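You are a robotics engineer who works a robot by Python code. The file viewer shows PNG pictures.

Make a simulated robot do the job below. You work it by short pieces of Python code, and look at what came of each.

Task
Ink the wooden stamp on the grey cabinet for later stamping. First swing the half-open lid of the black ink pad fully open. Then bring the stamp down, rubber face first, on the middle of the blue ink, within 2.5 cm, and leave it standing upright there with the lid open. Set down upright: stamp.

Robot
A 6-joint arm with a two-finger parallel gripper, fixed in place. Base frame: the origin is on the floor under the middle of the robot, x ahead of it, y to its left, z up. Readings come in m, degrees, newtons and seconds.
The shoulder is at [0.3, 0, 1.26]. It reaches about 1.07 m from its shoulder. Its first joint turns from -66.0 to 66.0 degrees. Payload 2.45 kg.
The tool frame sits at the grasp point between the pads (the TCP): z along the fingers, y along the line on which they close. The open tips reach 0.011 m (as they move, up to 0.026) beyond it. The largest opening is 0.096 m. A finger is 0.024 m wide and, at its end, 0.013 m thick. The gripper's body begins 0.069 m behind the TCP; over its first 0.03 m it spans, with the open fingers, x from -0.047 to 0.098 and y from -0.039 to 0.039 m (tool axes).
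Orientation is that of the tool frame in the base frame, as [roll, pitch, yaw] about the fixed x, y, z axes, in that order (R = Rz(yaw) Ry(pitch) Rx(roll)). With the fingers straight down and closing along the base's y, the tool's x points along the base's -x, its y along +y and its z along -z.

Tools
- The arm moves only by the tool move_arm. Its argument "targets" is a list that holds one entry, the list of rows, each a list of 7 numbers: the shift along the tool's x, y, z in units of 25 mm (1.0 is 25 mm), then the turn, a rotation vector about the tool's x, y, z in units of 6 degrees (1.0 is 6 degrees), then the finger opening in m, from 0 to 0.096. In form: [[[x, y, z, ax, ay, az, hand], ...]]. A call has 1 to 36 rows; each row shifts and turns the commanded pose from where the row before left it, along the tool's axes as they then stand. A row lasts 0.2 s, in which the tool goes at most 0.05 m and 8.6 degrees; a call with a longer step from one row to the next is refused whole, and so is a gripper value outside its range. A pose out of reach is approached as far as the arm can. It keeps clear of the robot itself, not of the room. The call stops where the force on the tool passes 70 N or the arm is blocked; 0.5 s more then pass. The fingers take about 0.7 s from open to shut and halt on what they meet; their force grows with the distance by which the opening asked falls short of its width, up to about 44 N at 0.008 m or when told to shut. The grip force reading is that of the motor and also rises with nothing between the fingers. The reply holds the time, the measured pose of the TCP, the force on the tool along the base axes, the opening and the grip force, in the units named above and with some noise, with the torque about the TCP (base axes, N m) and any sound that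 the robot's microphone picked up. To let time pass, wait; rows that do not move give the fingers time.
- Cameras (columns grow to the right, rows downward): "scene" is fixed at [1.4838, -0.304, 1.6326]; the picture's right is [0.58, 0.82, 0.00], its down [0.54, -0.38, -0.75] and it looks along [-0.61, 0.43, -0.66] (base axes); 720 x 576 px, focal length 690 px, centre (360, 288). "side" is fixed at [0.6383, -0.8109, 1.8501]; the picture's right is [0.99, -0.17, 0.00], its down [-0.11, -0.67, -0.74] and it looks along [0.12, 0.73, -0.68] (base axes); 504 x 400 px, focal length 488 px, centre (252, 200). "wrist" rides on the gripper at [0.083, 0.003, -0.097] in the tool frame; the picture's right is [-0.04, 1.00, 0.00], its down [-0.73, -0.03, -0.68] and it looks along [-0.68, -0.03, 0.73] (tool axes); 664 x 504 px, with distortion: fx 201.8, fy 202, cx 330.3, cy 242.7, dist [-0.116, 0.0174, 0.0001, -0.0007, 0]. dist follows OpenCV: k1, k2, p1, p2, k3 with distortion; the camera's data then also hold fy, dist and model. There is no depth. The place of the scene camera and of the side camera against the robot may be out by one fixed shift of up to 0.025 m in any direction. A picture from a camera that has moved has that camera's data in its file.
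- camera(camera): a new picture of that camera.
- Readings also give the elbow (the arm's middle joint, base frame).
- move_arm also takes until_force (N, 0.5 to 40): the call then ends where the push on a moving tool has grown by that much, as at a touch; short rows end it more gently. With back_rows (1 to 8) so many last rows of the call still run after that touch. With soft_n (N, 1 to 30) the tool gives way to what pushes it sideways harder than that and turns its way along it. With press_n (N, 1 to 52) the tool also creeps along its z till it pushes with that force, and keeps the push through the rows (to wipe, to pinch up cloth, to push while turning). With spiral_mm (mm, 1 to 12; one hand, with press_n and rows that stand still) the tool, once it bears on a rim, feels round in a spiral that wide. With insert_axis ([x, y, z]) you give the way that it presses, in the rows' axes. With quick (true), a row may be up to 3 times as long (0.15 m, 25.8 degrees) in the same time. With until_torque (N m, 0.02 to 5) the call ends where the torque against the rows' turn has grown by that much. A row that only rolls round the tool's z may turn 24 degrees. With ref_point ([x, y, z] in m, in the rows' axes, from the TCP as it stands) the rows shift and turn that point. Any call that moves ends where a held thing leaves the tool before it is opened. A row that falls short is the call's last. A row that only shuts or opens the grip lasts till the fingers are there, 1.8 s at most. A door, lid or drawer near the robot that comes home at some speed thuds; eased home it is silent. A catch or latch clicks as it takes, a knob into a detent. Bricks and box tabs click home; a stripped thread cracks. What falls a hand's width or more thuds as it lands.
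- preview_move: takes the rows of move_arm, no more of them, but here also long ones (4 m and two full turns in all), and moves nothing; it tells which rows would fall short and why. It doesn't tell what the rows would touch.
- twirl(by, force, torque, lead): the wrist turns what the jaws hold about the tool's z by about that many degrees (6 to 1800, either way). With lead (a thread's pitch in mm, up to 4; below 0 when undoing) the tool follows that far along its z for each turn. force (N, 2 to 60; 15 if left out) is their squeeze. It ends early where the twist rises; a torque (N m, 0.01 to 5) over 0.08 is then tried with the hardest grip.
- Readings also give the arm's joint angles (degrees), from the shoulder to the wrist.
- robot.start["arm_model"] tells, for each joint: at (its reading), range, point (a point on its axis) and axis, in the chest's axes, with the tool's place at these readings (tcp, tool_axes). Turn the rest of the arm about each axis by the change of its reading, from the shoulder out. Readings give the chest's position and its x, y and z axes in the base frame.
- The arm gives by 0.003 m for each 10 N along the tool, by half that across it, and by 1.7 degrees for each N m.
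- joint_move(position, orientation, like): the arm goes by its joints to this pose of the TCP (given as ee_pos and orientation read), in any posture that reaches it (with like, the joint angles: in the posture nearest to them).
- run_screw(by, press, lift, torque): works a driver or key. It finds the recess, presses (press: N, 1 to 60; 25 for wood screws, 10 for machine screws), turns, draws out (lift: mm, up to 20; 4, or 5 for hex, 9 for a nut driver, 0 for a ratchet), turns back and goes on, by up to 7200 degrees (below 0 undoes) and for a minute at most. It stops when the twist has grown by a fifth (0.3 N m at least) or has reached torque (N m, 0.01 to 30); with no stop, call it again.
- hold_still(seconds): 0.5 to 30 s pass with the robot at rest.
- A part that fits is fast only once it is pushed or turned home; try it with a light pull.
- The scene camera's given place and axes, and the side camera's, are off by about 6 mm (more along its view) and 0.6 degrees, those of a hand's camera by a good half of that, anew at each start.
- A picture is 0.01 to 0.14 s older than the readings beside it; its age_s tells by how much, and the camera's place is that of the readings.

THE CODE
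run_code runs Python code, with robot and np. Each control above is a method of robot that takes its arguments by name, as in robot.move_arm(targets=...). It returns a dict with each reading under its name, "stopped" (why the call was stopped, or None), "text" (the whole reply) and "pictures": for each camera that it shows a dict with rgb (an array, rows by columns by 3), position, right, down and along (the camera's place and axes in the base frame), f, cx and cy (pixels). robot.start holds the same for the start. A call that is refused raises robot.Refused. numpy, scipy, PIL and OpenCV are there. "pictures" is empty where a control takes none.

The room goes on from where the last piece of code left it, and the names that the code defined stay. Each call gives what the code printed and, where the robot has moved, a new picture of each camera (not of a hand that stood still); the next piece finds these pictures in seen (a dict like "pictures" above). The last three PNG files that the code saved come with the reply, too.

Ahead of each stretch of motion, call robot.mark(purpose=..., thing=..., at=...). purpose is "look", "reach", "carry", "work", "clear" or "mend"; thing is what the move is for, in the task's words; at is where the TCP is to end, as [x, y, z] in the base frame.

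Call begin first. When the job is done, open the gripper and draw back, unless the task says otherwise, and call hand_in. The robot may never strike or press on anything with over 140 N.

Request:
begin()

```text
The code runs in /workdir/runs/start0.
time: 0.0
ee_pos: [0.9469, -0.3259, 0.8836]
orientation: [-180.0, -0.2, -180.0]
wrist_force: [-0.6, 0.6, -0.3]
wrist_torque: [-0.02, -0.03, -0.01]
width: 0.0961
grasp_force: 0.1
joint angles: [26.8, 45.6, 0.0, 69.4, 0.0, -115.0, -26.8]
elbow: [0.61, -0.1551, 0.9778]
chest position: [0.3017, 0.0004, 1.2578]
chest axes: [[1.0, 0.0, -0.002], [0.0, 1.0, 0.0004], [0.002, -0.0004, 1.0]]
at 0 s; pictures: scene, wrist, side
```

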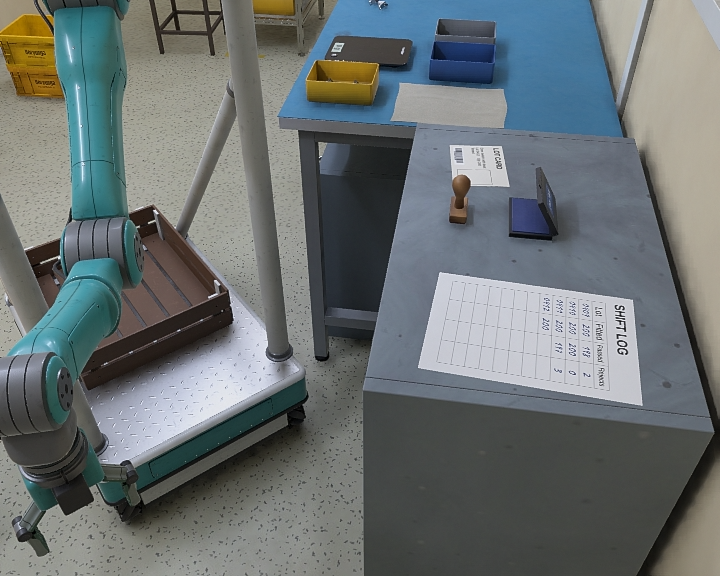

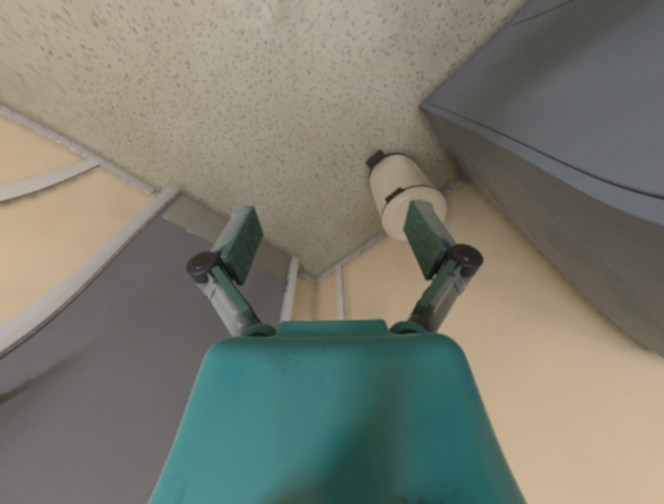

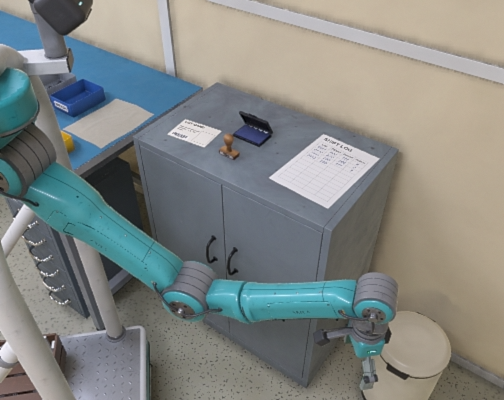

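```python
from PIL import Image
import cv2, json
S=robot.start
print(S.keys())
for k,v in S.items():
    if k not in('pictures',): print(k,v)
for c,p in S['pictures'].items():
    print(c,{k:(v if k!='rgb' else v.shape) for k,v in p.items()})
def crop(p,x0,y0,x1,y1,s,name):
    im=Image.fromarray(p['rgb'][y0:y1,x0:x1]).resize(((x1-x0)*s,(y1-y0)*s),Image.BICUBIC); im.save(name)
crop(S['pictures']['scene'],430,140,590,260,7,'a.png')
crop(S['pictures']['side'],200,95,290,170,12,'b.png')
```

```text
dict_keys(['stopped', 'text', 'time', 'ee_pos', 'orientation', 'wrist_force', 'wrist_torque', 'width', 'grasp_force', 'joint angles', 'elbow', 'chest position', 'chest axes', 'pictures', 'arm_model'])
stopped None
text time: 0.0
ee_pos: [0.9469, -0.3259, 0.8836]
orientation: [-180.0, -0.2, -180.0]
wrist_force: [-0.6, 0.6, -0.3]
wrist_torque: [-0.02, -0.03, -0.01]
width: 0.0961
grasp_force: 0.1
joint angles: [26.8, 45.6, 0.0, 69.4, 0.0, -115.0, -26.8]
elbow: [0.61, -0.1551, 0.9778]
chest position: [0.3017, 0.0004, 1.2578]
chest axes: [[1.0, 0.0, -0.002], [0.0, 1.0, 0.0004], [0.002, -0.0004, 1.0]]
time 0.0
ee_pos [0.9469, -0.3259, 0.8836]
orientation [-180.0, -0.2, -180.0]
wrist_force [-0.6, 0.6, -0.3]
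wrist_torque [-0.02, -0.03, -0.01]
width 0.0961
grasp_force 0.1
joint angles [26.8, 45.6, 0.0, 69.4, 0.0, -115.0, -26.8]
elbow [0.61, -0.1551, 0.9778]
chest position [0.3017, 0.0004, 1.2578]
chest axes [[1.0, 0.0, -0.002], [0.0, 1.0, 0.0004], [0.002, -0.0004, 1.0]]
arm_model {'at': [26.78, 45.59, 0.0, 69.42, 0.03, -114.96, -26.76], 'range': [[-64.0, 64.0], [-84.0, 124.0], [0.0, 0.0], [2.0, 147.0], [-164.0, 164.0], [-115.0, 115.0], [-172.0, 172.0]], 'point': [[-0.0027, 0.0006, 0.101], [-0.0025, 0.0005, 0.001], [0.0829, -0.0425, -0.0923], [0.3076, -0.1558, -0.2805], [0.4253, -0.2152, -0.2641], [0.6423, -0.3248, -0.1501], [0.6425, -0.3248, -0.2201]], 'axis': [[0.002, -0.0004, -1.0], [-0.4505, -0.8928, -0.0005], [0.0, 0.0, 0.0], [-0.4505, -0.8928, -0.0005], [0.8082, -0.4081, 0.4246], [-0.4504, -0.8929, -0.0009], [0.003, -0.0005, -1.0]], 'slides': [False, False, False, False, False, False, False], 'tcp': [0.643, -0.3249, -0.3717], 'tool_axes': [[-1.0, 0.0001, -0.003], [0.0001, 1.0, -0.0005], [0.003, -0.0005, -1.0]]}
scene {'position': array([ 1.4838, -0.304 ,  1.6326]), 'right': array([0.5768, 0.8169, 0.    ]), 'down': array([ 0.5398, -0.3812, -0.7505]), 'along': array([-0.6131,  0.4329, -0.6608]), 'f': 690.4, 'cx': 360.0, 'cy': 288.0, 'age_s': 0.093, 'rgb': (576, 720, 3)}
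wrist {'position': array([ 0.8629, -0.3227,  0.9802]), 'right': array([4.160e-02, 9.991e-01, 2.000e-04]), 'down': array([ 0.7347, -0.0308,  0.6777]), 'along': array([ 0.677 , -0.028 , -0.7354]), 'f': 201.8, 'cx': 330.3, 'cy': 242.7, 'fy': 202.0, 'dist': array([-1.16e-01,  1.74e-02,  1.00e-04, -7.00e-04,  0.00e+00]), 'model': 'radial', 'age_s': 0.083, 'rgb': (504, 664, 3)}
side {'position': array([ 0.6383, -0.8109,  1.8501]), 'right': array([ 0.9861, -0.166 ,  0.    ]), 'down': array([-0.1124, -0.6676, -0.736 ]), 'along': array([ 0.1221,  0.7258, -0.677 ]), 'f': 487.6, 'cx': 252.0, 'cy': 200.0, 'age_s': 0.092, 'rgb': (400, 504, 3)}
at 0 s; pictures: a.png, b.png
```

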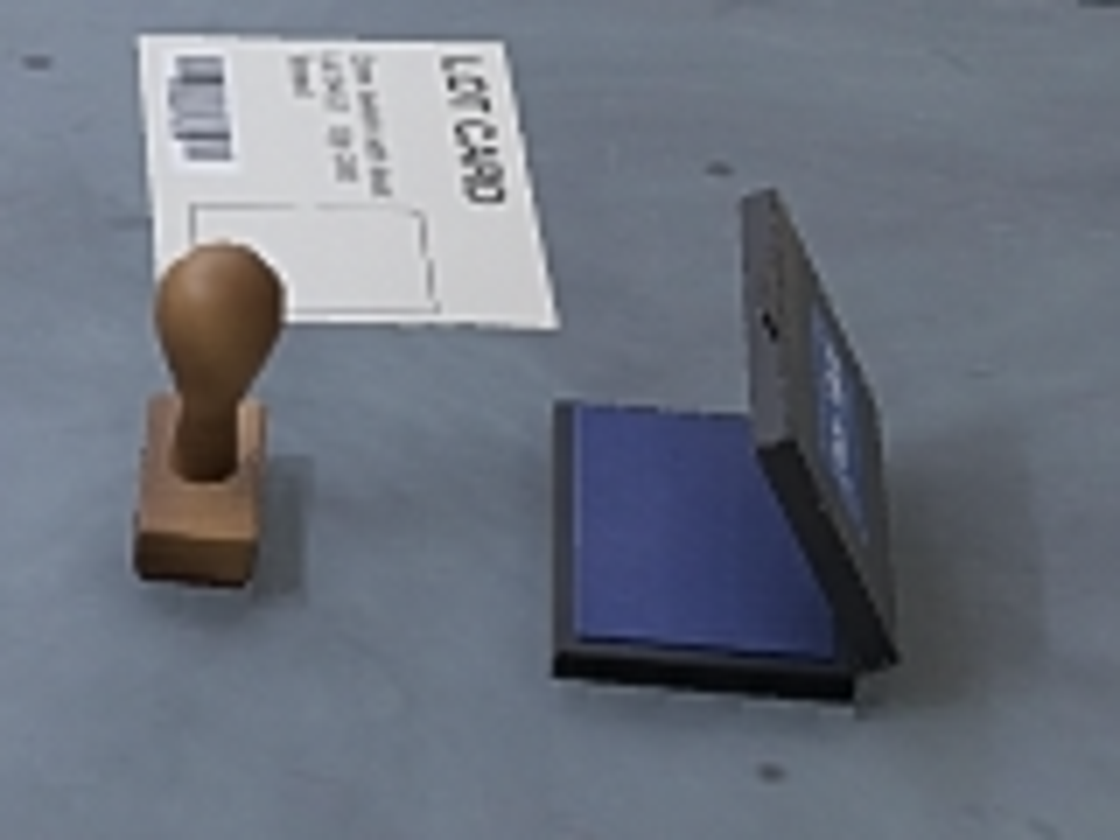

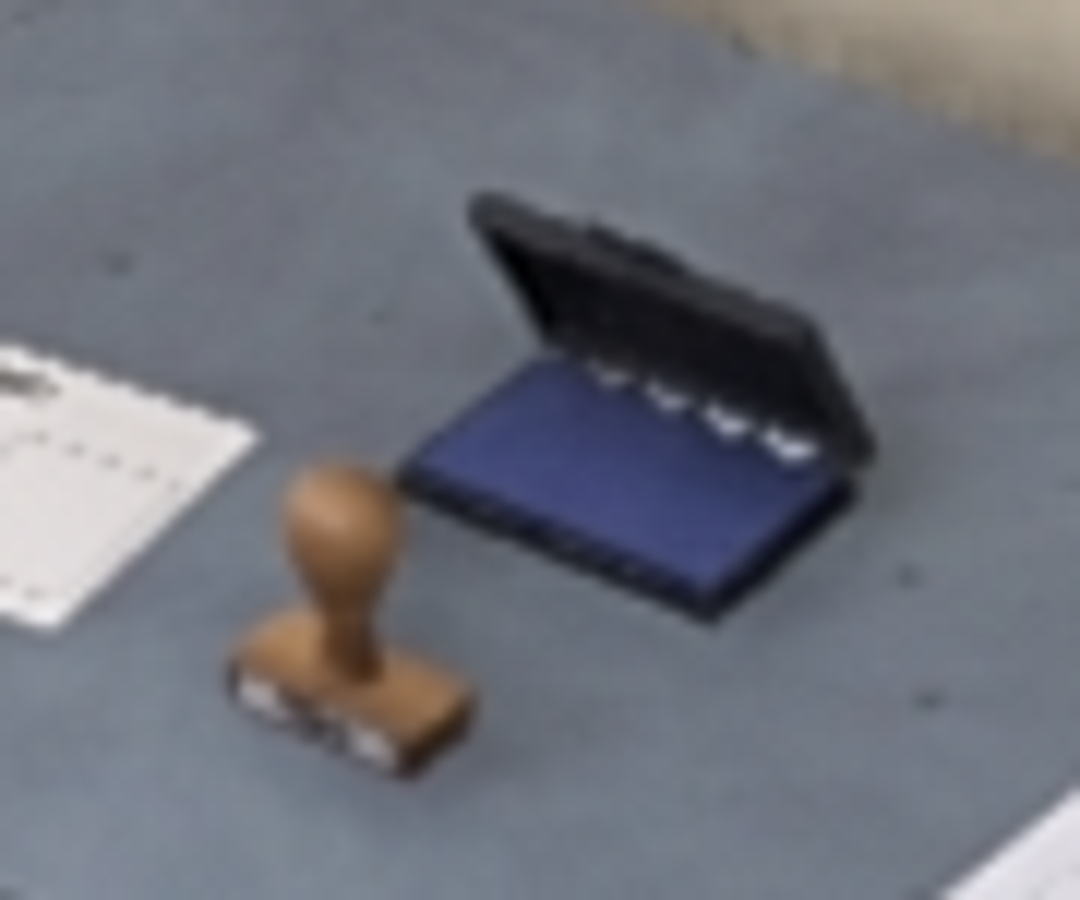

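```python
from scipy.spatial.transform import Rotation as Rot
np.set_printoptions(precision=4,suppress=True)
def ray(p,u,v):
    if 'dist' in p:
        K=np.array([[p['f'],0,p['cx']],[0,p['fy'],p['cy']],[0,0,1]])
        x,y=cv2.undistortPointsIter(np.array([[[u,v]]],float),K,np.array(p['dist']),None,None,(3,100,1e-9))[0,0]
    else: x=(u-p['cx'])/p['f']; y=(v-p['cy'])/p['f']
    d=p['right']*x+p['down']*y+p['along']; return np.array(p['position']),d/np.linalg.norm(d)
def proj(p,X):
    X=np.atleast_2d(X)-p['position']; c=np.stack([X@p['right'],X@p['down'],X@p['along']],1)
    if 'dist' in p:
        K=np.array([[p['f'],0,p['cx']],[0,p['fy'],p['cy']],[0,0,1]])
        return cv2.projectPoints(c,np.zeros(3),np.zeros(3),K,np.array(p['dist']))[0][:,0]
    return np.stack([p['cx']+p['f']*c[:,0]/c[:,2],p['cy']+p['f']*c[:,1]/c[:,2]],1)
def tri(rs):
    A=np.zeros((3,3));b=np.zeros(3)
    for o,d in rs:
        M=np.eye(3)-np.outer(d,d);A+=M;b+=M@o
    X=np.linalg.solve(A,b)
    return X,[round(float(np.linalg.norm(np.cross(X-o,d))),4) for o,d in rs]
def onz(p,u,v,z):
    o,d=ray(p,u,v);return o+d*(z-o[2])/d[2]
sc=S['pictures']['scene'];sd=S['pictures']['side']
A=lambda x,y:(430+x/7,140+y/7);B=lambda x,y:(200+x/12,95+y/12)
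pts={'knob':(A(220,303),B(343,520)),
'pad front right top':(A(555,648),B(712,598)),
'pad front right bot':(A(555,678),B(712,622)),
'pad front left top':(A(555,400),B(395,470)),
'pad back right bot':(A(853,703),B(858,495)),
'lid front right in':(A(757,448),B(790,340)),
'lid front right out':(A(795,440),B(806,310)),
'lid front left out':(A(775,188),B(487,192)),
'lid back right out':(A(899,660),B(877,447)),
'card far right':(A(560,328),B(262,433)),
'stamp fr bot':(A(138,580),B(408,778)),
'stamp br top':(A(257,540),B(476,695)),
'log a':((439.5,272),(269,178)),'log b':((633,298),(324,134)),'log c':((642,405),(380,158)),'log d':((418,368),(328,209)),
'cab fl':((417,124),(133,136)),'cab bl':((634,139),(217,82)),'cab fr':((364,390),(331,231)),'cab br':((714,432),(400,152))}
T={}
for k,(a,b) in pts.items():
    T[k],e=tri([ray(sc,*a),ray(sd,*b)]);print(k,T[k],e)
crop(sc,0,400,180,576,6,'a.png');crop(sd,300,280,420,400,8,'b.png')
print(proj(sc,S['ee_pos']),proj(sd,S['ee_pos']))
```

```text
knob [0.7697 0.4081 0.9872] [0.0058, 0.0058]
pad front right top [0.8697 0.4328 0.9332] [0.0061, 0.0061]
pad front right bot [0.8701 0.4343 0.924 ] [0.0059, 0.0059]
pad front left top [0.7949 0.5054 0.934 ] [0.0069, 0.0069]
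pad back right bot [0.9195 0.4837 0.9253] [0.0062, 0.0062]
lid front right in [0.8949 0.4602 0.9939] [0.0062, 0.0062]
lid front right out [0.9005 0.4664 0.9977] [0.0054, 0.0054]
lid front left out [0.8261 0.5358 1.0007] [0.0075, 0.0075]
lid back right out [0.9253 0.489  0.9381] [0.0072, 0.0072]
card far right [0.7625 0.5409 0.9255] [0.0067, 0.0067]
stamp fr bot [0.7808 0.3799 0.9238] [0.0051, 0.0051]
stamp br top [0.8009 0.3978 0.9375] [0.0075, 0.0075]
log a [0.8712 0.2801 0.9218] [0.0062, 0.0062]
log b [1.0929 0.4707 0.9268] [0.0093, 0.0093]
log c [1.2299 0.3178 0.9234] [0.0076, 0.0076]
log d [1.0079 0.1264 0.9174] [0.0063, 0.0063]
cab fl [0.472  0.5562 0.9254] [0.0037, 0.0037]
cab bl [0.784  0.8661 0.9284] [0.0076, 0.0076]
cab fr [0.9935 0.0458 0.9132] [0.0054, 0.0054]
cab br [1.3097 0.3536 0.9173] [0.0136, 0.0136]
[[ 82.3813 525.8542]] [[356.5246 364.8064]]
at 0 s; pictures: a.png, b.png
```

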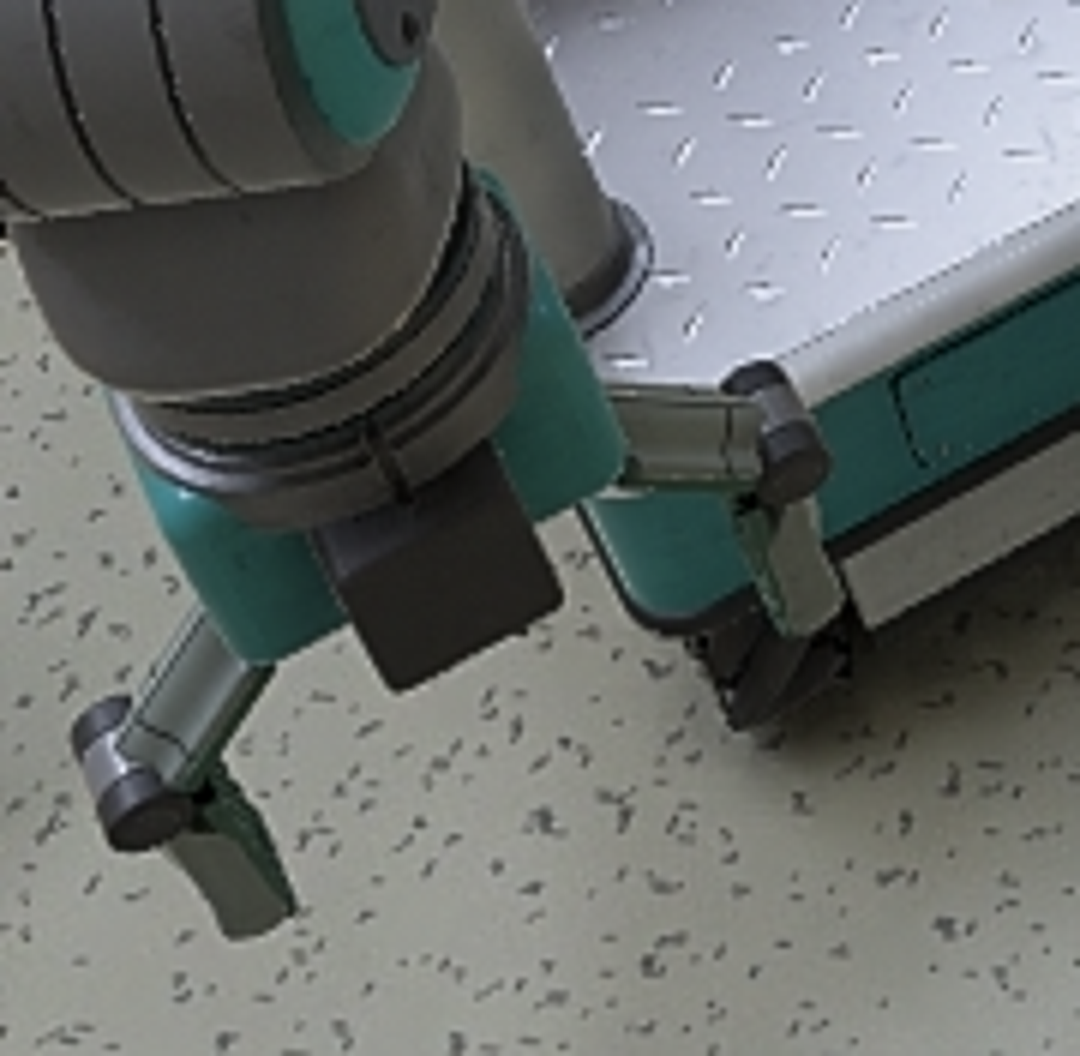

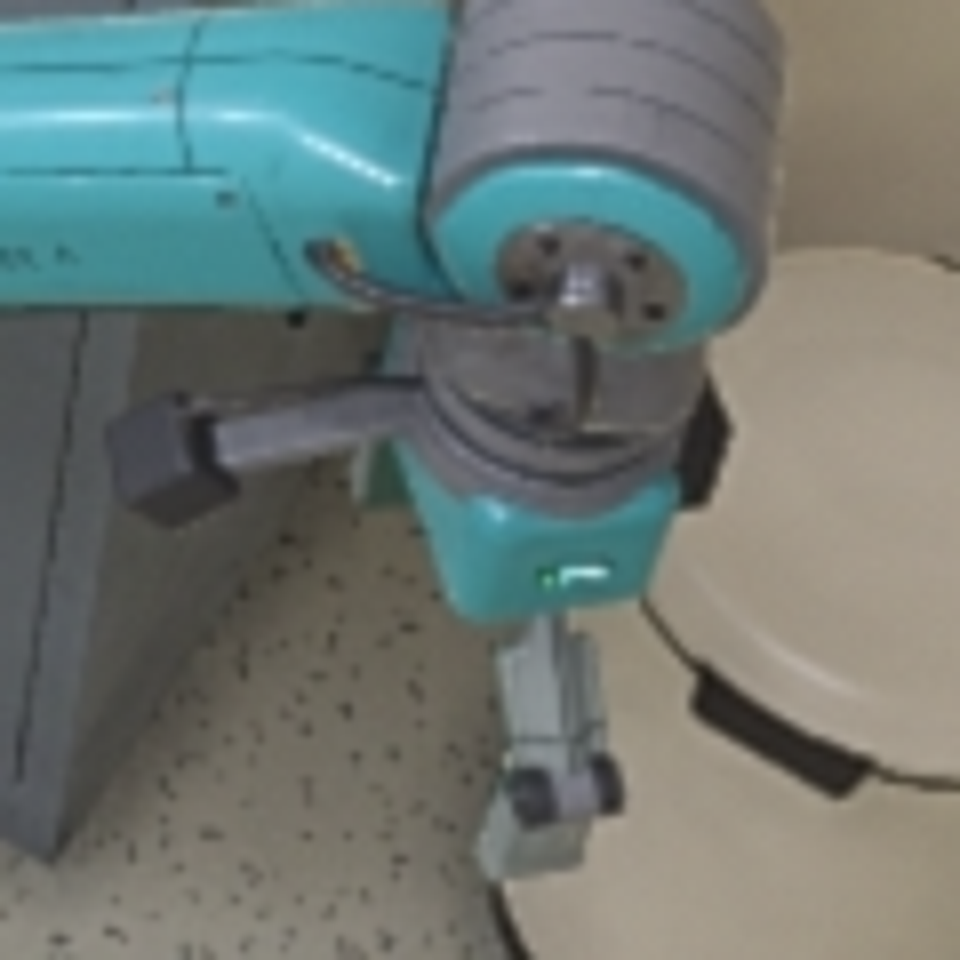

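```python
from scipy.optimize import least_squares
from scipy.spatial.transform import Slerp
AM=S['arm_model'];CH=np.array(S['chest position']);CA=np.array(S['chest axes']).T
def fk(q):
    R=np.eye(3);t=np.zeros(3)
    for i in range(7):
        a=np.array(AM['axis'][i])
        if np.linalg.norm(a)<.5: continue
        Ri=Rot.from_rotvec(a/np.linalg.norm(a)*np.radians(q[i]-AM['at'][i])).as_matrix();p=np.array(AM['point'][i])
        t=t+R@(p-Ri@p);R=R@Ri
    return CH+CA@(R@np.array(AM['tcp'])+t),CA@R@np.array(AM['tool_axes']).T
def ik(p,R,q0=None):
    q0=np.array(AM['at'] if q0 is None else q0,float)
    def f(q):
        a,b=fk(q);return np.r_[(a-p)*1000,Rot.from_matrix(b.T@R).as_rotvec()*300,q[2]]
    return least_squares(f,q0).x
def ori(az,tilt):
    a=np.radians(az);t=np.radians(tilt);r=np.array([np.cos(a),np.sin(a),0]);up=np.array([0,0,1.])
    z=r*np.sin(t)-up*np.cos(t);y=np.cross(up,r);return np.stack([np.cross(y,z),y,z],1)
def pose(r): return np.array(r['ee_pos']),Rot.from_euler('xyz',r['orientation'],degrees=True).as_matrix()
def rows_from(p,R,lst):
    out=[]
    for p1,R1,w in lst:
        out.append([*map(float,R.T@(p1-p)/.025),*map(float,np.degrees(Rot.from_matrix(R.T@R1).as_rotvec())/6),float(w)]);p,R=p1,R1
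    return out
p0,R0=pose(S)
for s in(-1,1):
    X=p0+R0@np.array([0,s*.0545,.011]);print(proj(sc,X),proj(sd,X))
for nm,p in(('hover',[.815,.452,1.07]),('lid',[.84,.477,1.01]),('lid2',[.90,.54,1.01]),('stamp',[.77,.408,.985]),('stamp up',[.77,.408,1.02]),('pre',[.755,.393,1.04])):
    for t in(20,25,30,35,40):
        print(nm,t,ik(np.array(p),ori(45.6,t)).round(1))
```

```text
[[ 38.1916 555.7989]] [[364.183  391.4722]]
[[128.8574 506.9258]] [[347.9617 345.0661]]
hover 20 [ -40.6   46.    -0.    98.9    2.1 -124.9   -3.5]
hover 25 [ -40.5   43.8   -0.   102.3    2.5 -121.2   -3.3]
hover 30 [ -40.3   41.5    0.   105.6    3.  -117.2   -3.2]
hover 35 [ -40.2   39.2    0.   108.6    3.4 -112.8   -3.1]
hover 40 [ -40.    36.7    0.   111.3    3.8 -108.1   -3.1]
lid 20 [ -40.9   43.9    0.    91.5    1.8 -115.4   -3.7]
lid 25 [ -40.7   41.5   -0.    95.1    2.2 -111.6   -3.6]
lid 30 [ -40.6   39.1   -0.    98.3    2.6 -107.5   -3.6]
lid 35 [ -40.5   36.6    0.   101.3    3.  -103.    -3.5]
lid 40 [-40.3  34.2   0.  103.9   3.4 -98.2  -3.6]
lid2 20 [ -41.5   53.7   -0.    70.9    1.4 -104.6   -3.5]
lid2 25 [ -41.4   50.9    0.    75.5    1.8 -101.4   -3.4]
lid2 30 [-41.3  48.2   0.   79.5   2.2 -97.8  -3.4]
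lid2 35 [-41.2  45.6  -0.   83.2   2.5 -93.8  -3.4]
lid2 40 [-41.1  43.   -0.   86.3   2.9 -89.4  -3.5]
stamp 20 [ -40.2   32.5    0.   110.     2.2 -122.5   -3.9]
stamp 25 [ -40.    30.2    0.   113.     2.7 -118.2   -3.8]
stamp 30 [ -39.8   27.8   -0.   115.7    3.2 -113.6   -3.7]
stamp 35 [ -39.6   25.3   -0.   118.1    3.6 -108.5   -3.7]
stamp 40 [ -39.4   22.8   -0.   120.2    4.1 -103.1   -3.8]
stamp up 20 [ -40.2   35.9    0.   110.5    2.3 -126.5   -3.7]
stamp up 25 [ -40.    33.7    0.   113.6    2.8 -122.3   -3.6]
stamp up 30 [ -39.8   31.3    0.   116.4    3.3 -117.8   -3.5]
stamp up 35 [ -39.6   28.9    0.   119.     3.7 -113.    -3.4]
stamp up 40 [ -39.4   26.4   -0.   121.3    4.2 -107.8   -3.5]
pre 20 [ -40.    36.3   -0.   114.4    2.5 -130.7   -3.6]
pre 25 [ -39.8   34.1    0.   117.4    3.1 -126.6   -3.4]
pre 30 [ -39.6   31.8    0.   120.3    3.5 -122.2   -3.3]
pre 35 [ -39.4   29.4   -0.   122.8    4.  -117.4   -3.2]
pre 40 [ -39.2   26.9    0.   125.1    4.4 -112.1   -3.2]
at 0 s; pictures: none, as the robot has not moved
```

```python
def prof(n,ramp=.25):
    t=(np.arange(n)+.5)/n;v=np.minimum(1,np.minimum(t,1-t)/ramp);v=np.sin(v*np.pi/2);return np.cumsum(v)/v.sum()
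def ss(x): x=np.clip(x,0,1);return x*x*(3-2*x)
AZ=45.6
ph=np.array([.803,.440,1.07])
def cyl(p): return np.arctan2(p[1],p[0]-.3),np.hypot(p[1],p[0]-.3)
a0,r0=cyl(p0);a1,r1=cyl(ph)
L=[];q=None
for s in prof(26):
    a=a0+(a1-a0)*s;r=r0+(r1-r0)*s+.02*np.sin(np.pi*s)
    h=1-(1-min(1,s/.7))**2
    p=np.array([.3+r*np.cos(a),r*np.sin(a),p0[2]+(ph[2]-p0[2])*h])
    tilt=36*(1-(1-s)**2.2)
    az=np.degrees(a)+(AZ-np.degrees(a1))*s
    R=ori(az,tilt)@Rot.from_euler('z',np.degrees(a0)*(1-s),degrees=True).as_matrix()
    L.append((p,R,.096*(1-ss((s-.3)/.5))))
    q=ik(p,R,q);print(p,q.round(1))
rows=rows_from(p0,R0,L)
print(np.abs(np.array(rows)).max(0),np.linalg.norm(np.array(rows)[:,:3],axis=1).max())
print(robot.preview_move(targets=[rows])['text'])
```

```text
[ 0.9491 -0.3216  0.8866] [  26.4   45.9   -0.    69.     0.  -114.5  -26.6]
[ 0.9554 -0.3087  0.8953] [  25.3   45.7   -0.    70.8    0.  -114.8  -26.3]
[ 0.965  -0.2879  0.9088] [  23.5   45.4    0.    73.5    0.  -115.1  -25.7]
[ 0.9766 -0.2601  0.9257] [  21.1   45.    -0.    76.7    0.1 -115.4  -24.9]
[ 0.9887 -0.2265  0.9445] [  18.3   44.8   -0.    80.     0.1 -115.6  -24. ]
[ 1.     -0.1889  0.9637] [  15.2   44.6    0.    83.2    0.2 -115.6  -22.9]
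[ 1.0092 -0.1496  0.9817] [  12.1   44.5    0.    86.     0.3 -115.5  -21.8]
[ 1.0159 -0.1099  0.9981] [   8.9   44.5    0.    88.6    0.5 -115.3  -20.7]
[ 1.0201 -0.0698  1.0128] [   5.8   44.4   -0.    90.9    0.6 -115.1  -19.6]
[ 1.0217 -0.0296  1.0258] [   2.6   44.3    0.    93.     0.8 -114.8  -18.5]
[1.0206 0.0106 1.0371] [  -0.5   44.1   -0.    94.9    1.  -114.4  -17.4]
[1.017  0.0505 1.0468] [  -3.6   43.9    0.    96.7    1.2 -114.1  -16.3]
[1.0106 0.09   1.0548] [  -6.7   43.6   -0.    98.3    1.4 -113.8  -15.2]
[1.0017 0.1289 1.0611] [  -9.9   43.2   -0.    99.9    1.6 -113.5  -14. ]
[0.9903 0.167  1.0657] [ -13.    42.7   -0.   101.5    1.8 -113.2  -12.9]
[0.9764 0.204  1.0687] [ -16.1   42.1    0.   102.9    2.  -112.9  -11.8]
[0.9601 0.24   1.0699] [ -19.2   41.4    0.   104.3    2.3 -112.6  -10.7]
[0.9417 0.2746 1.07  ] [ -22.3   40.7    0.   105.6    2.5 -112.3   -9.5]
[0.9211 0.3077 1.07  ] [ -25.5   39.9   -0.   106.9    2.7 -112.2   -8.4]
[0.8987 0.3393 1.07  ] [ -28.6   39.3   -0.   108.2    2.9 -112.3   -7.3]
[0.8752 0.3684 1.07  ] [ -31.6   38.7   -0.   109.3    3.1 -112.5   -6.2]
[0.8524 0.3935 1.07  ] [ -34.4   38.2    0.   110.3    3.3 -112.7   -5.2]
[0.8323 0.4136 1.07  ] [ -36.7   37.8    0.   111.1    3.4 -113.1   -4.3]
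[0.8165 0.4282 1.07  ] [ -38.5   37.6   -0.   111.7    3.5 -113.3   -3.6]
[0.8065 0.4371 1.07  ] [ -39.6   37.4    0.   112.     3.6 -113.5   -3.2]
[0.803 0.44  1.07 ] [ -40.    37.4    0.   112.2    3.6 -113.6   -3.1]
[0.7204 1.5631 0.7597 0.3154 0.4969 0.341  0.096 ] 1.767871982229412
would fall short: row 5 (row 5: joint 5 at its end (1 is at the shoulder); short by 0.041 m and 3.0 degrees; another posture of the arm reaches the last pose)
at 0 s; pictures: scene, wrist, side
```

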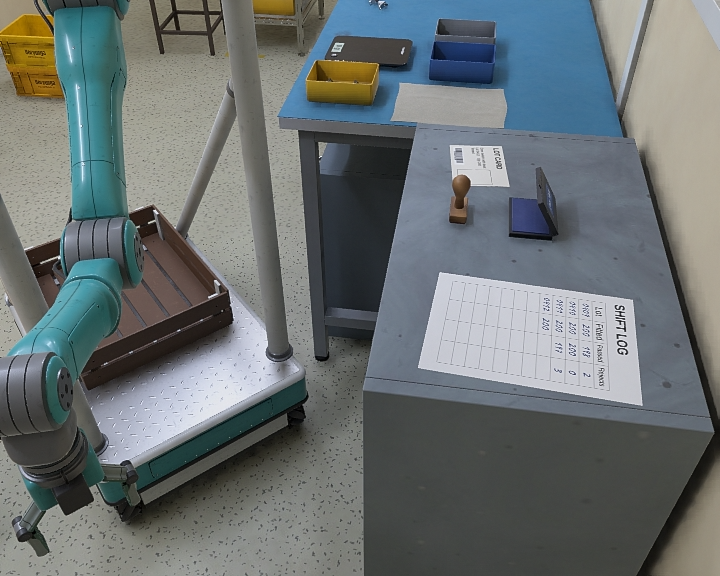

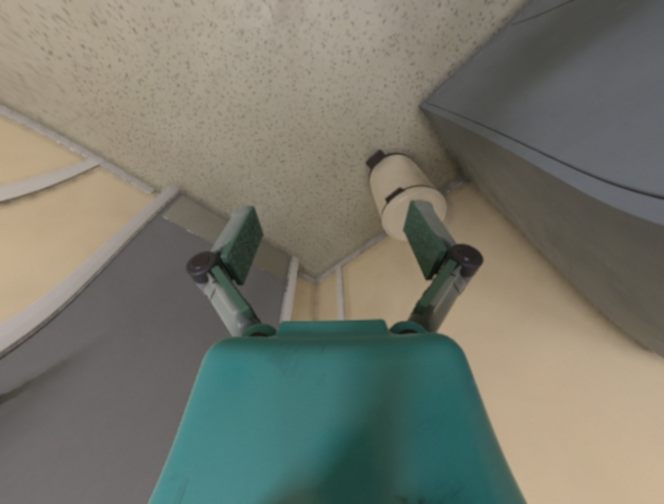

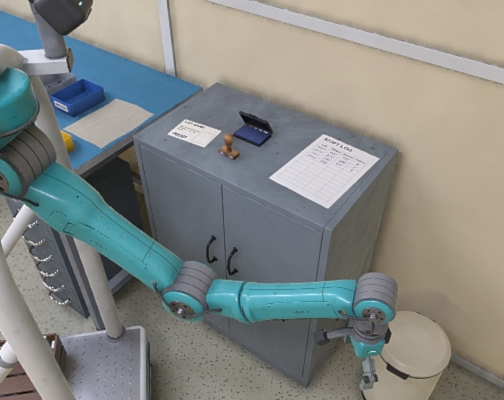

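```python
L=[];q=None;qs=[]
for s in prof(26):
    a=a0+(a1-a0)*s;r=r0+(r1-r0)*s+.02*np.sin(np.pi*s)
    h=1-(1-min(1,s/.8))**2
    p=np.array([.3+r*np.cos(a),r*np.sin(a),p0[2]+(ph[2]-p0[2])*h])
    tilt=37*(1-(1-s)**2.6)
    az=np.degrees(a)+(AZ-np.degrees(a1))*s
    R=ori(az,tilt)@Rot.from_euler('z',np.degrees(a0)*(1-s),degrees=True).as_matrix()
    L.append((p,R,.096*(1-ss((s-.3)/.5))))
    q=ik(p,R,q);qs.append(q[5])
print(np.round(qs,1))
rows=rows_from(p0,R0,L)
for r_ in rows:
    if r_[6]<.014: r_[6]=0.
t=robot.preview_move(targets=[rows])['text'];print(t)
if 'would fall short' not in t:
    robot.mark(purpose='reach',thing='lid of the black ink pad',at=ph.tolist())
    r=robot.move_arm(targets=[rows]);print(r['text'])
```

```text
[-114.4 -114.4 -114.4 -114.2 -113.8 -113.3 -112.8 -112.3 -111.8 -111.3
 -111.  -110.7 -110.5 -110.3 -110.3 -110.3 -110.4 -110.6 -110.8 -111.
 -111.3 -111.7 -112.1 -112.4 -112.6 -112.7]
every row is in reach
time: 6.2
ee_pos: [0.8004, 0.4399, 1.0713]
orientation: [-179.7, 36.9, -134.1]
wrist_force: [0.0, 0.5, 0.5]
wrist_torque: [-0.04, -0.01, 0.0]
width: 0.0
grasp_force: 32.4
joint angles: [-40.4, 36.7, 0.0, 113.5, 3.2, -113.3, -3.1]
elbow: [0.5286, 0.1939, 0.9272]
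joints allow a turn about the tool's z of: [170.0, -170.0]
chest position: [0.3027, 0.001, 1.2603]
chest axes: [[1.0, 0.0001, -0.0018], [-0.0001, 1.0, -0.0007], [0.0018, 0.0007, 1.0]]
at 6 s; pictures: scene, wrist, side
```

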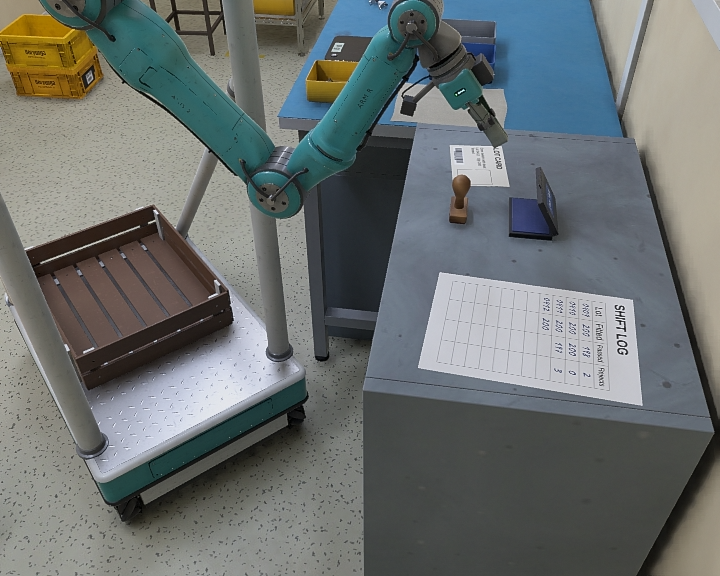

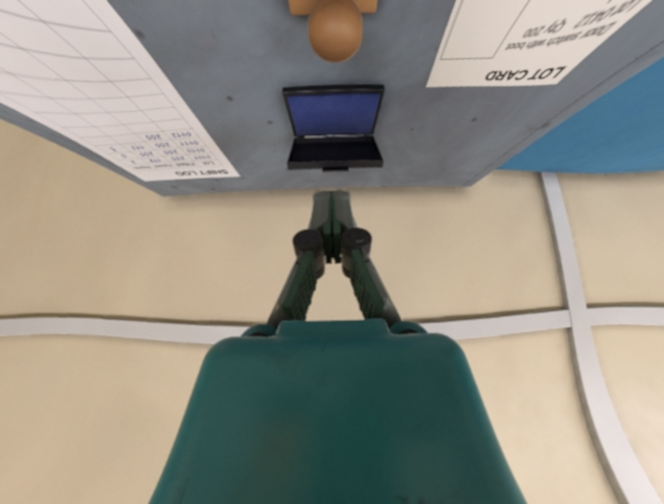

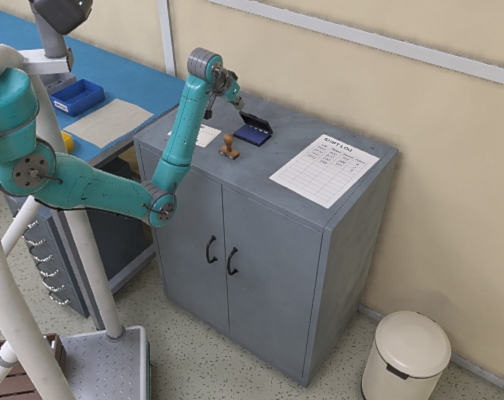

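```python
P1=dict(seen);r1_=r
crop(P1['wrist'],260,0,410,210,5,'a.png')
crop(P1['scene'],390,50,570,250,6,'b.png')
crop(P1['side'],200,65,290,170,10,'c.png')
p,R=pose(r)
for c in P1:
    print(c,proj(P1[c],np.array([p+R@np.array(v) for v in([0,0,0],[0,0,.026],[.012,-.013,.026],[-.012,-.013,.026],[.012,.013,.026],[.083,.003,-.097])])))
print({k:v for k,v in P1['wrist'].items() if k!='rgb'})
```

```text
scene [[492.5664 144.4365]
 [500.6338 156.5663]
 [494.0049 164.0557]
 [507.2385 157.2232]
 [494.2094 155.9274]
 [416.5264 122.0204]]
wrist [[331.983  237.9486]
 [331.7686 214.53  ]
 [312.5394 200.9891]
 [315.57   227.8972]
 [349.8356 199.6986]
 [430.3387 496.3185]]
side [[235.9845 106.1388]
 [239.1954 109.8229]
 [240.8764 114.6059]
 [244.491  107.665 ]
 [233.9323 111.9675]
 [208.5647 116.8302]]
{'position': array([0.7106, 0.3514, 1.0975]), 'right': array([-0.6927,  0.7209,  0.0199]), 'down': array([0.1438, 0.111 , 0.9834]), 'along': array([ 0.7068,  0.684 , -0.1805]), 'f': 201.8, 'cx': 330.3, 'cy': 242.7, 'fy': 202.0, 'dist': array([-0.116 ,  0.0174,  0.0001, -0.0007,  0.    ]), 'model': 'radial', 'age_s': 0.078}
at 6 s; pictures: a.png, b.png, c.png
```

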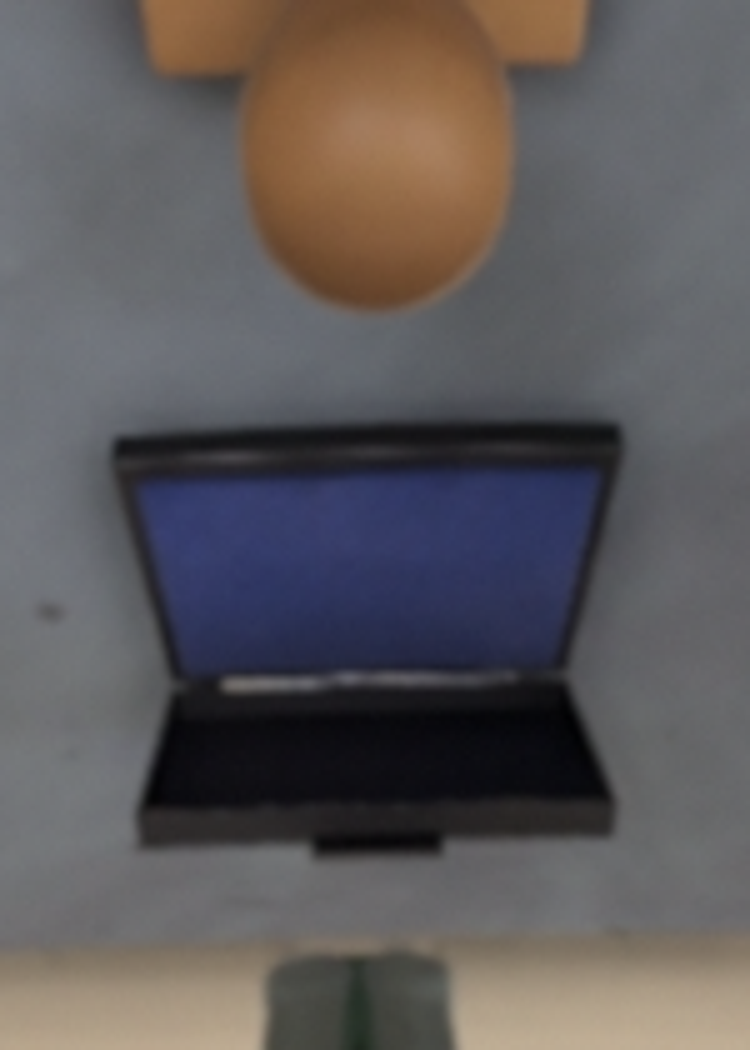

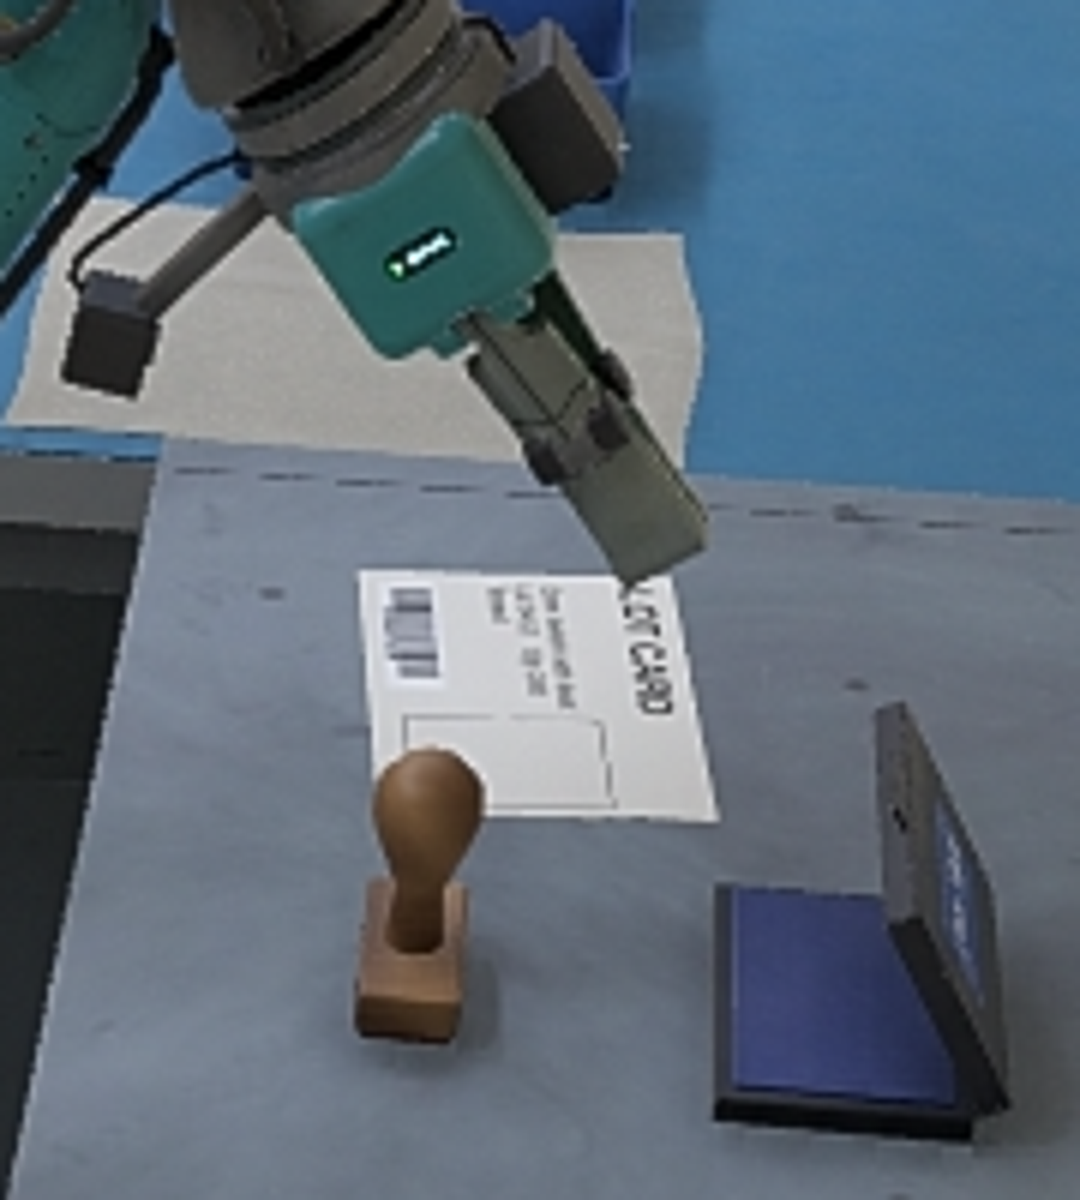

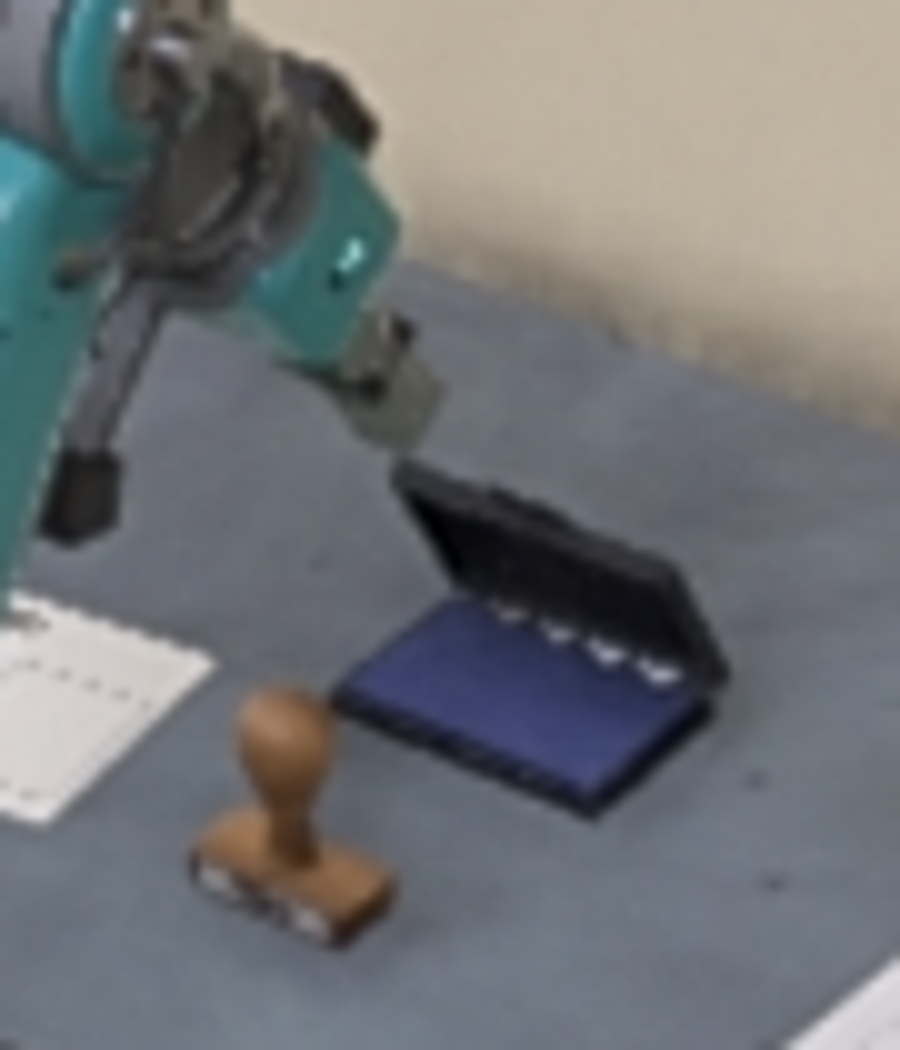

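```python
crop(P1['wrist'],400,0,664,200,4,'a.png')
crop(P1['wrist'],100,60,300,220,5,'b.png')
crop(P1['scene'],400,110,720,440,4,'c.png')
```

```text
at 6 s; pictures: a.png, b.png, c.png
```

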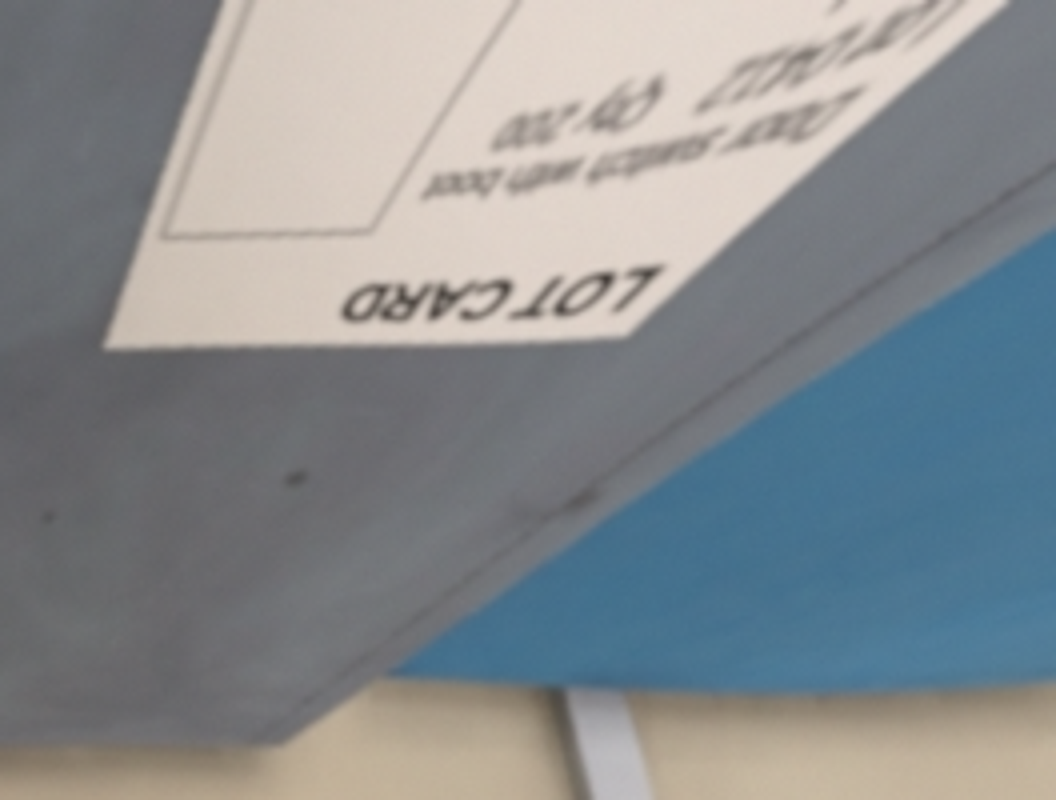

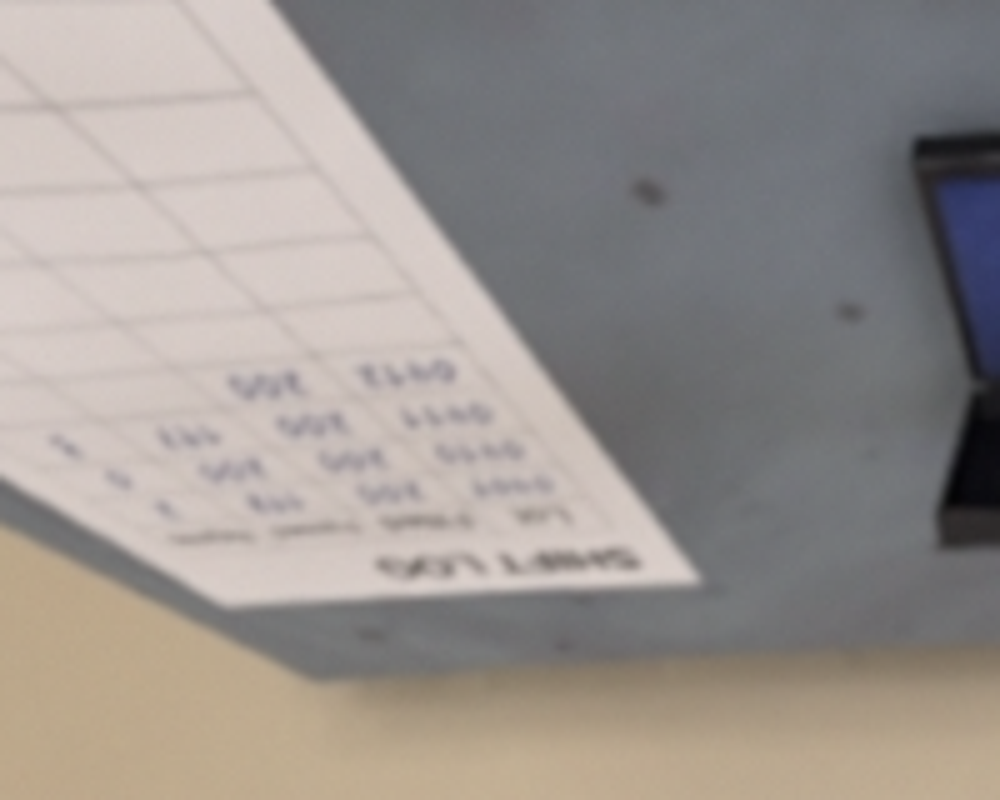

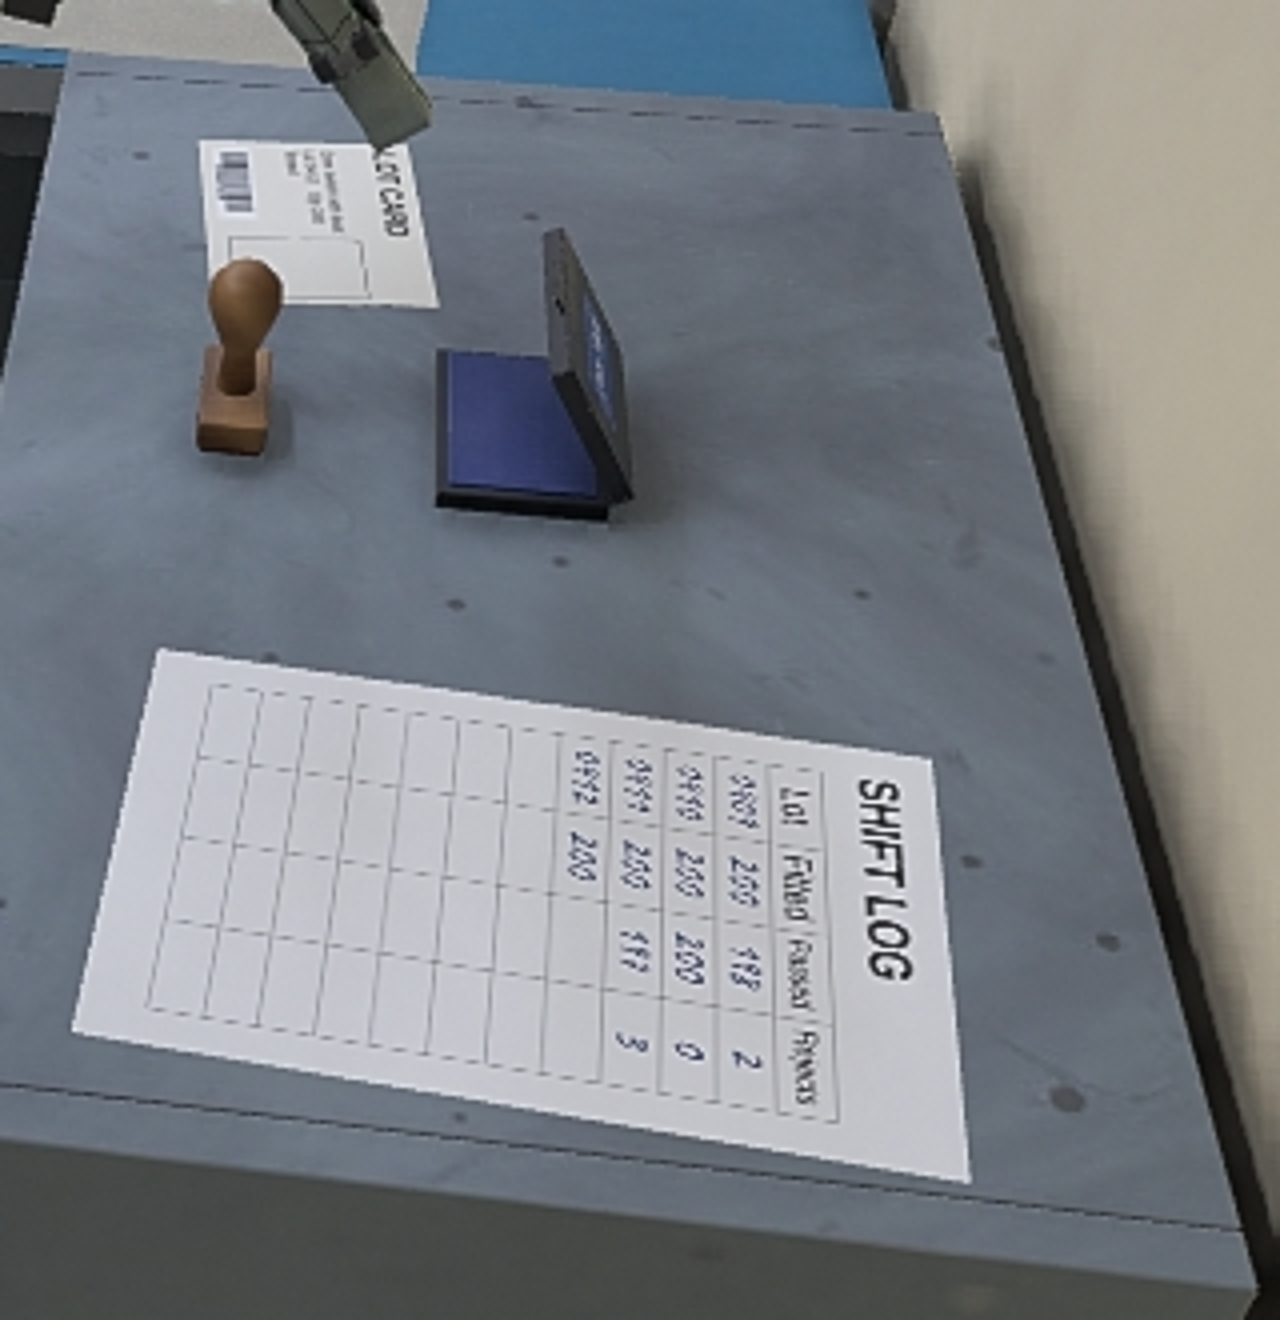

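```python
crop(P1['side'],120,70,410,240,5,'a.png')
crop(S['pictures']['wrist'],170,180,500,340,4,'b.png')
crop(P1['wrist'],280,175,390,285,8,'c.png')
```

```text
at 6 s; pictures: a.png, b.png, c.png
```

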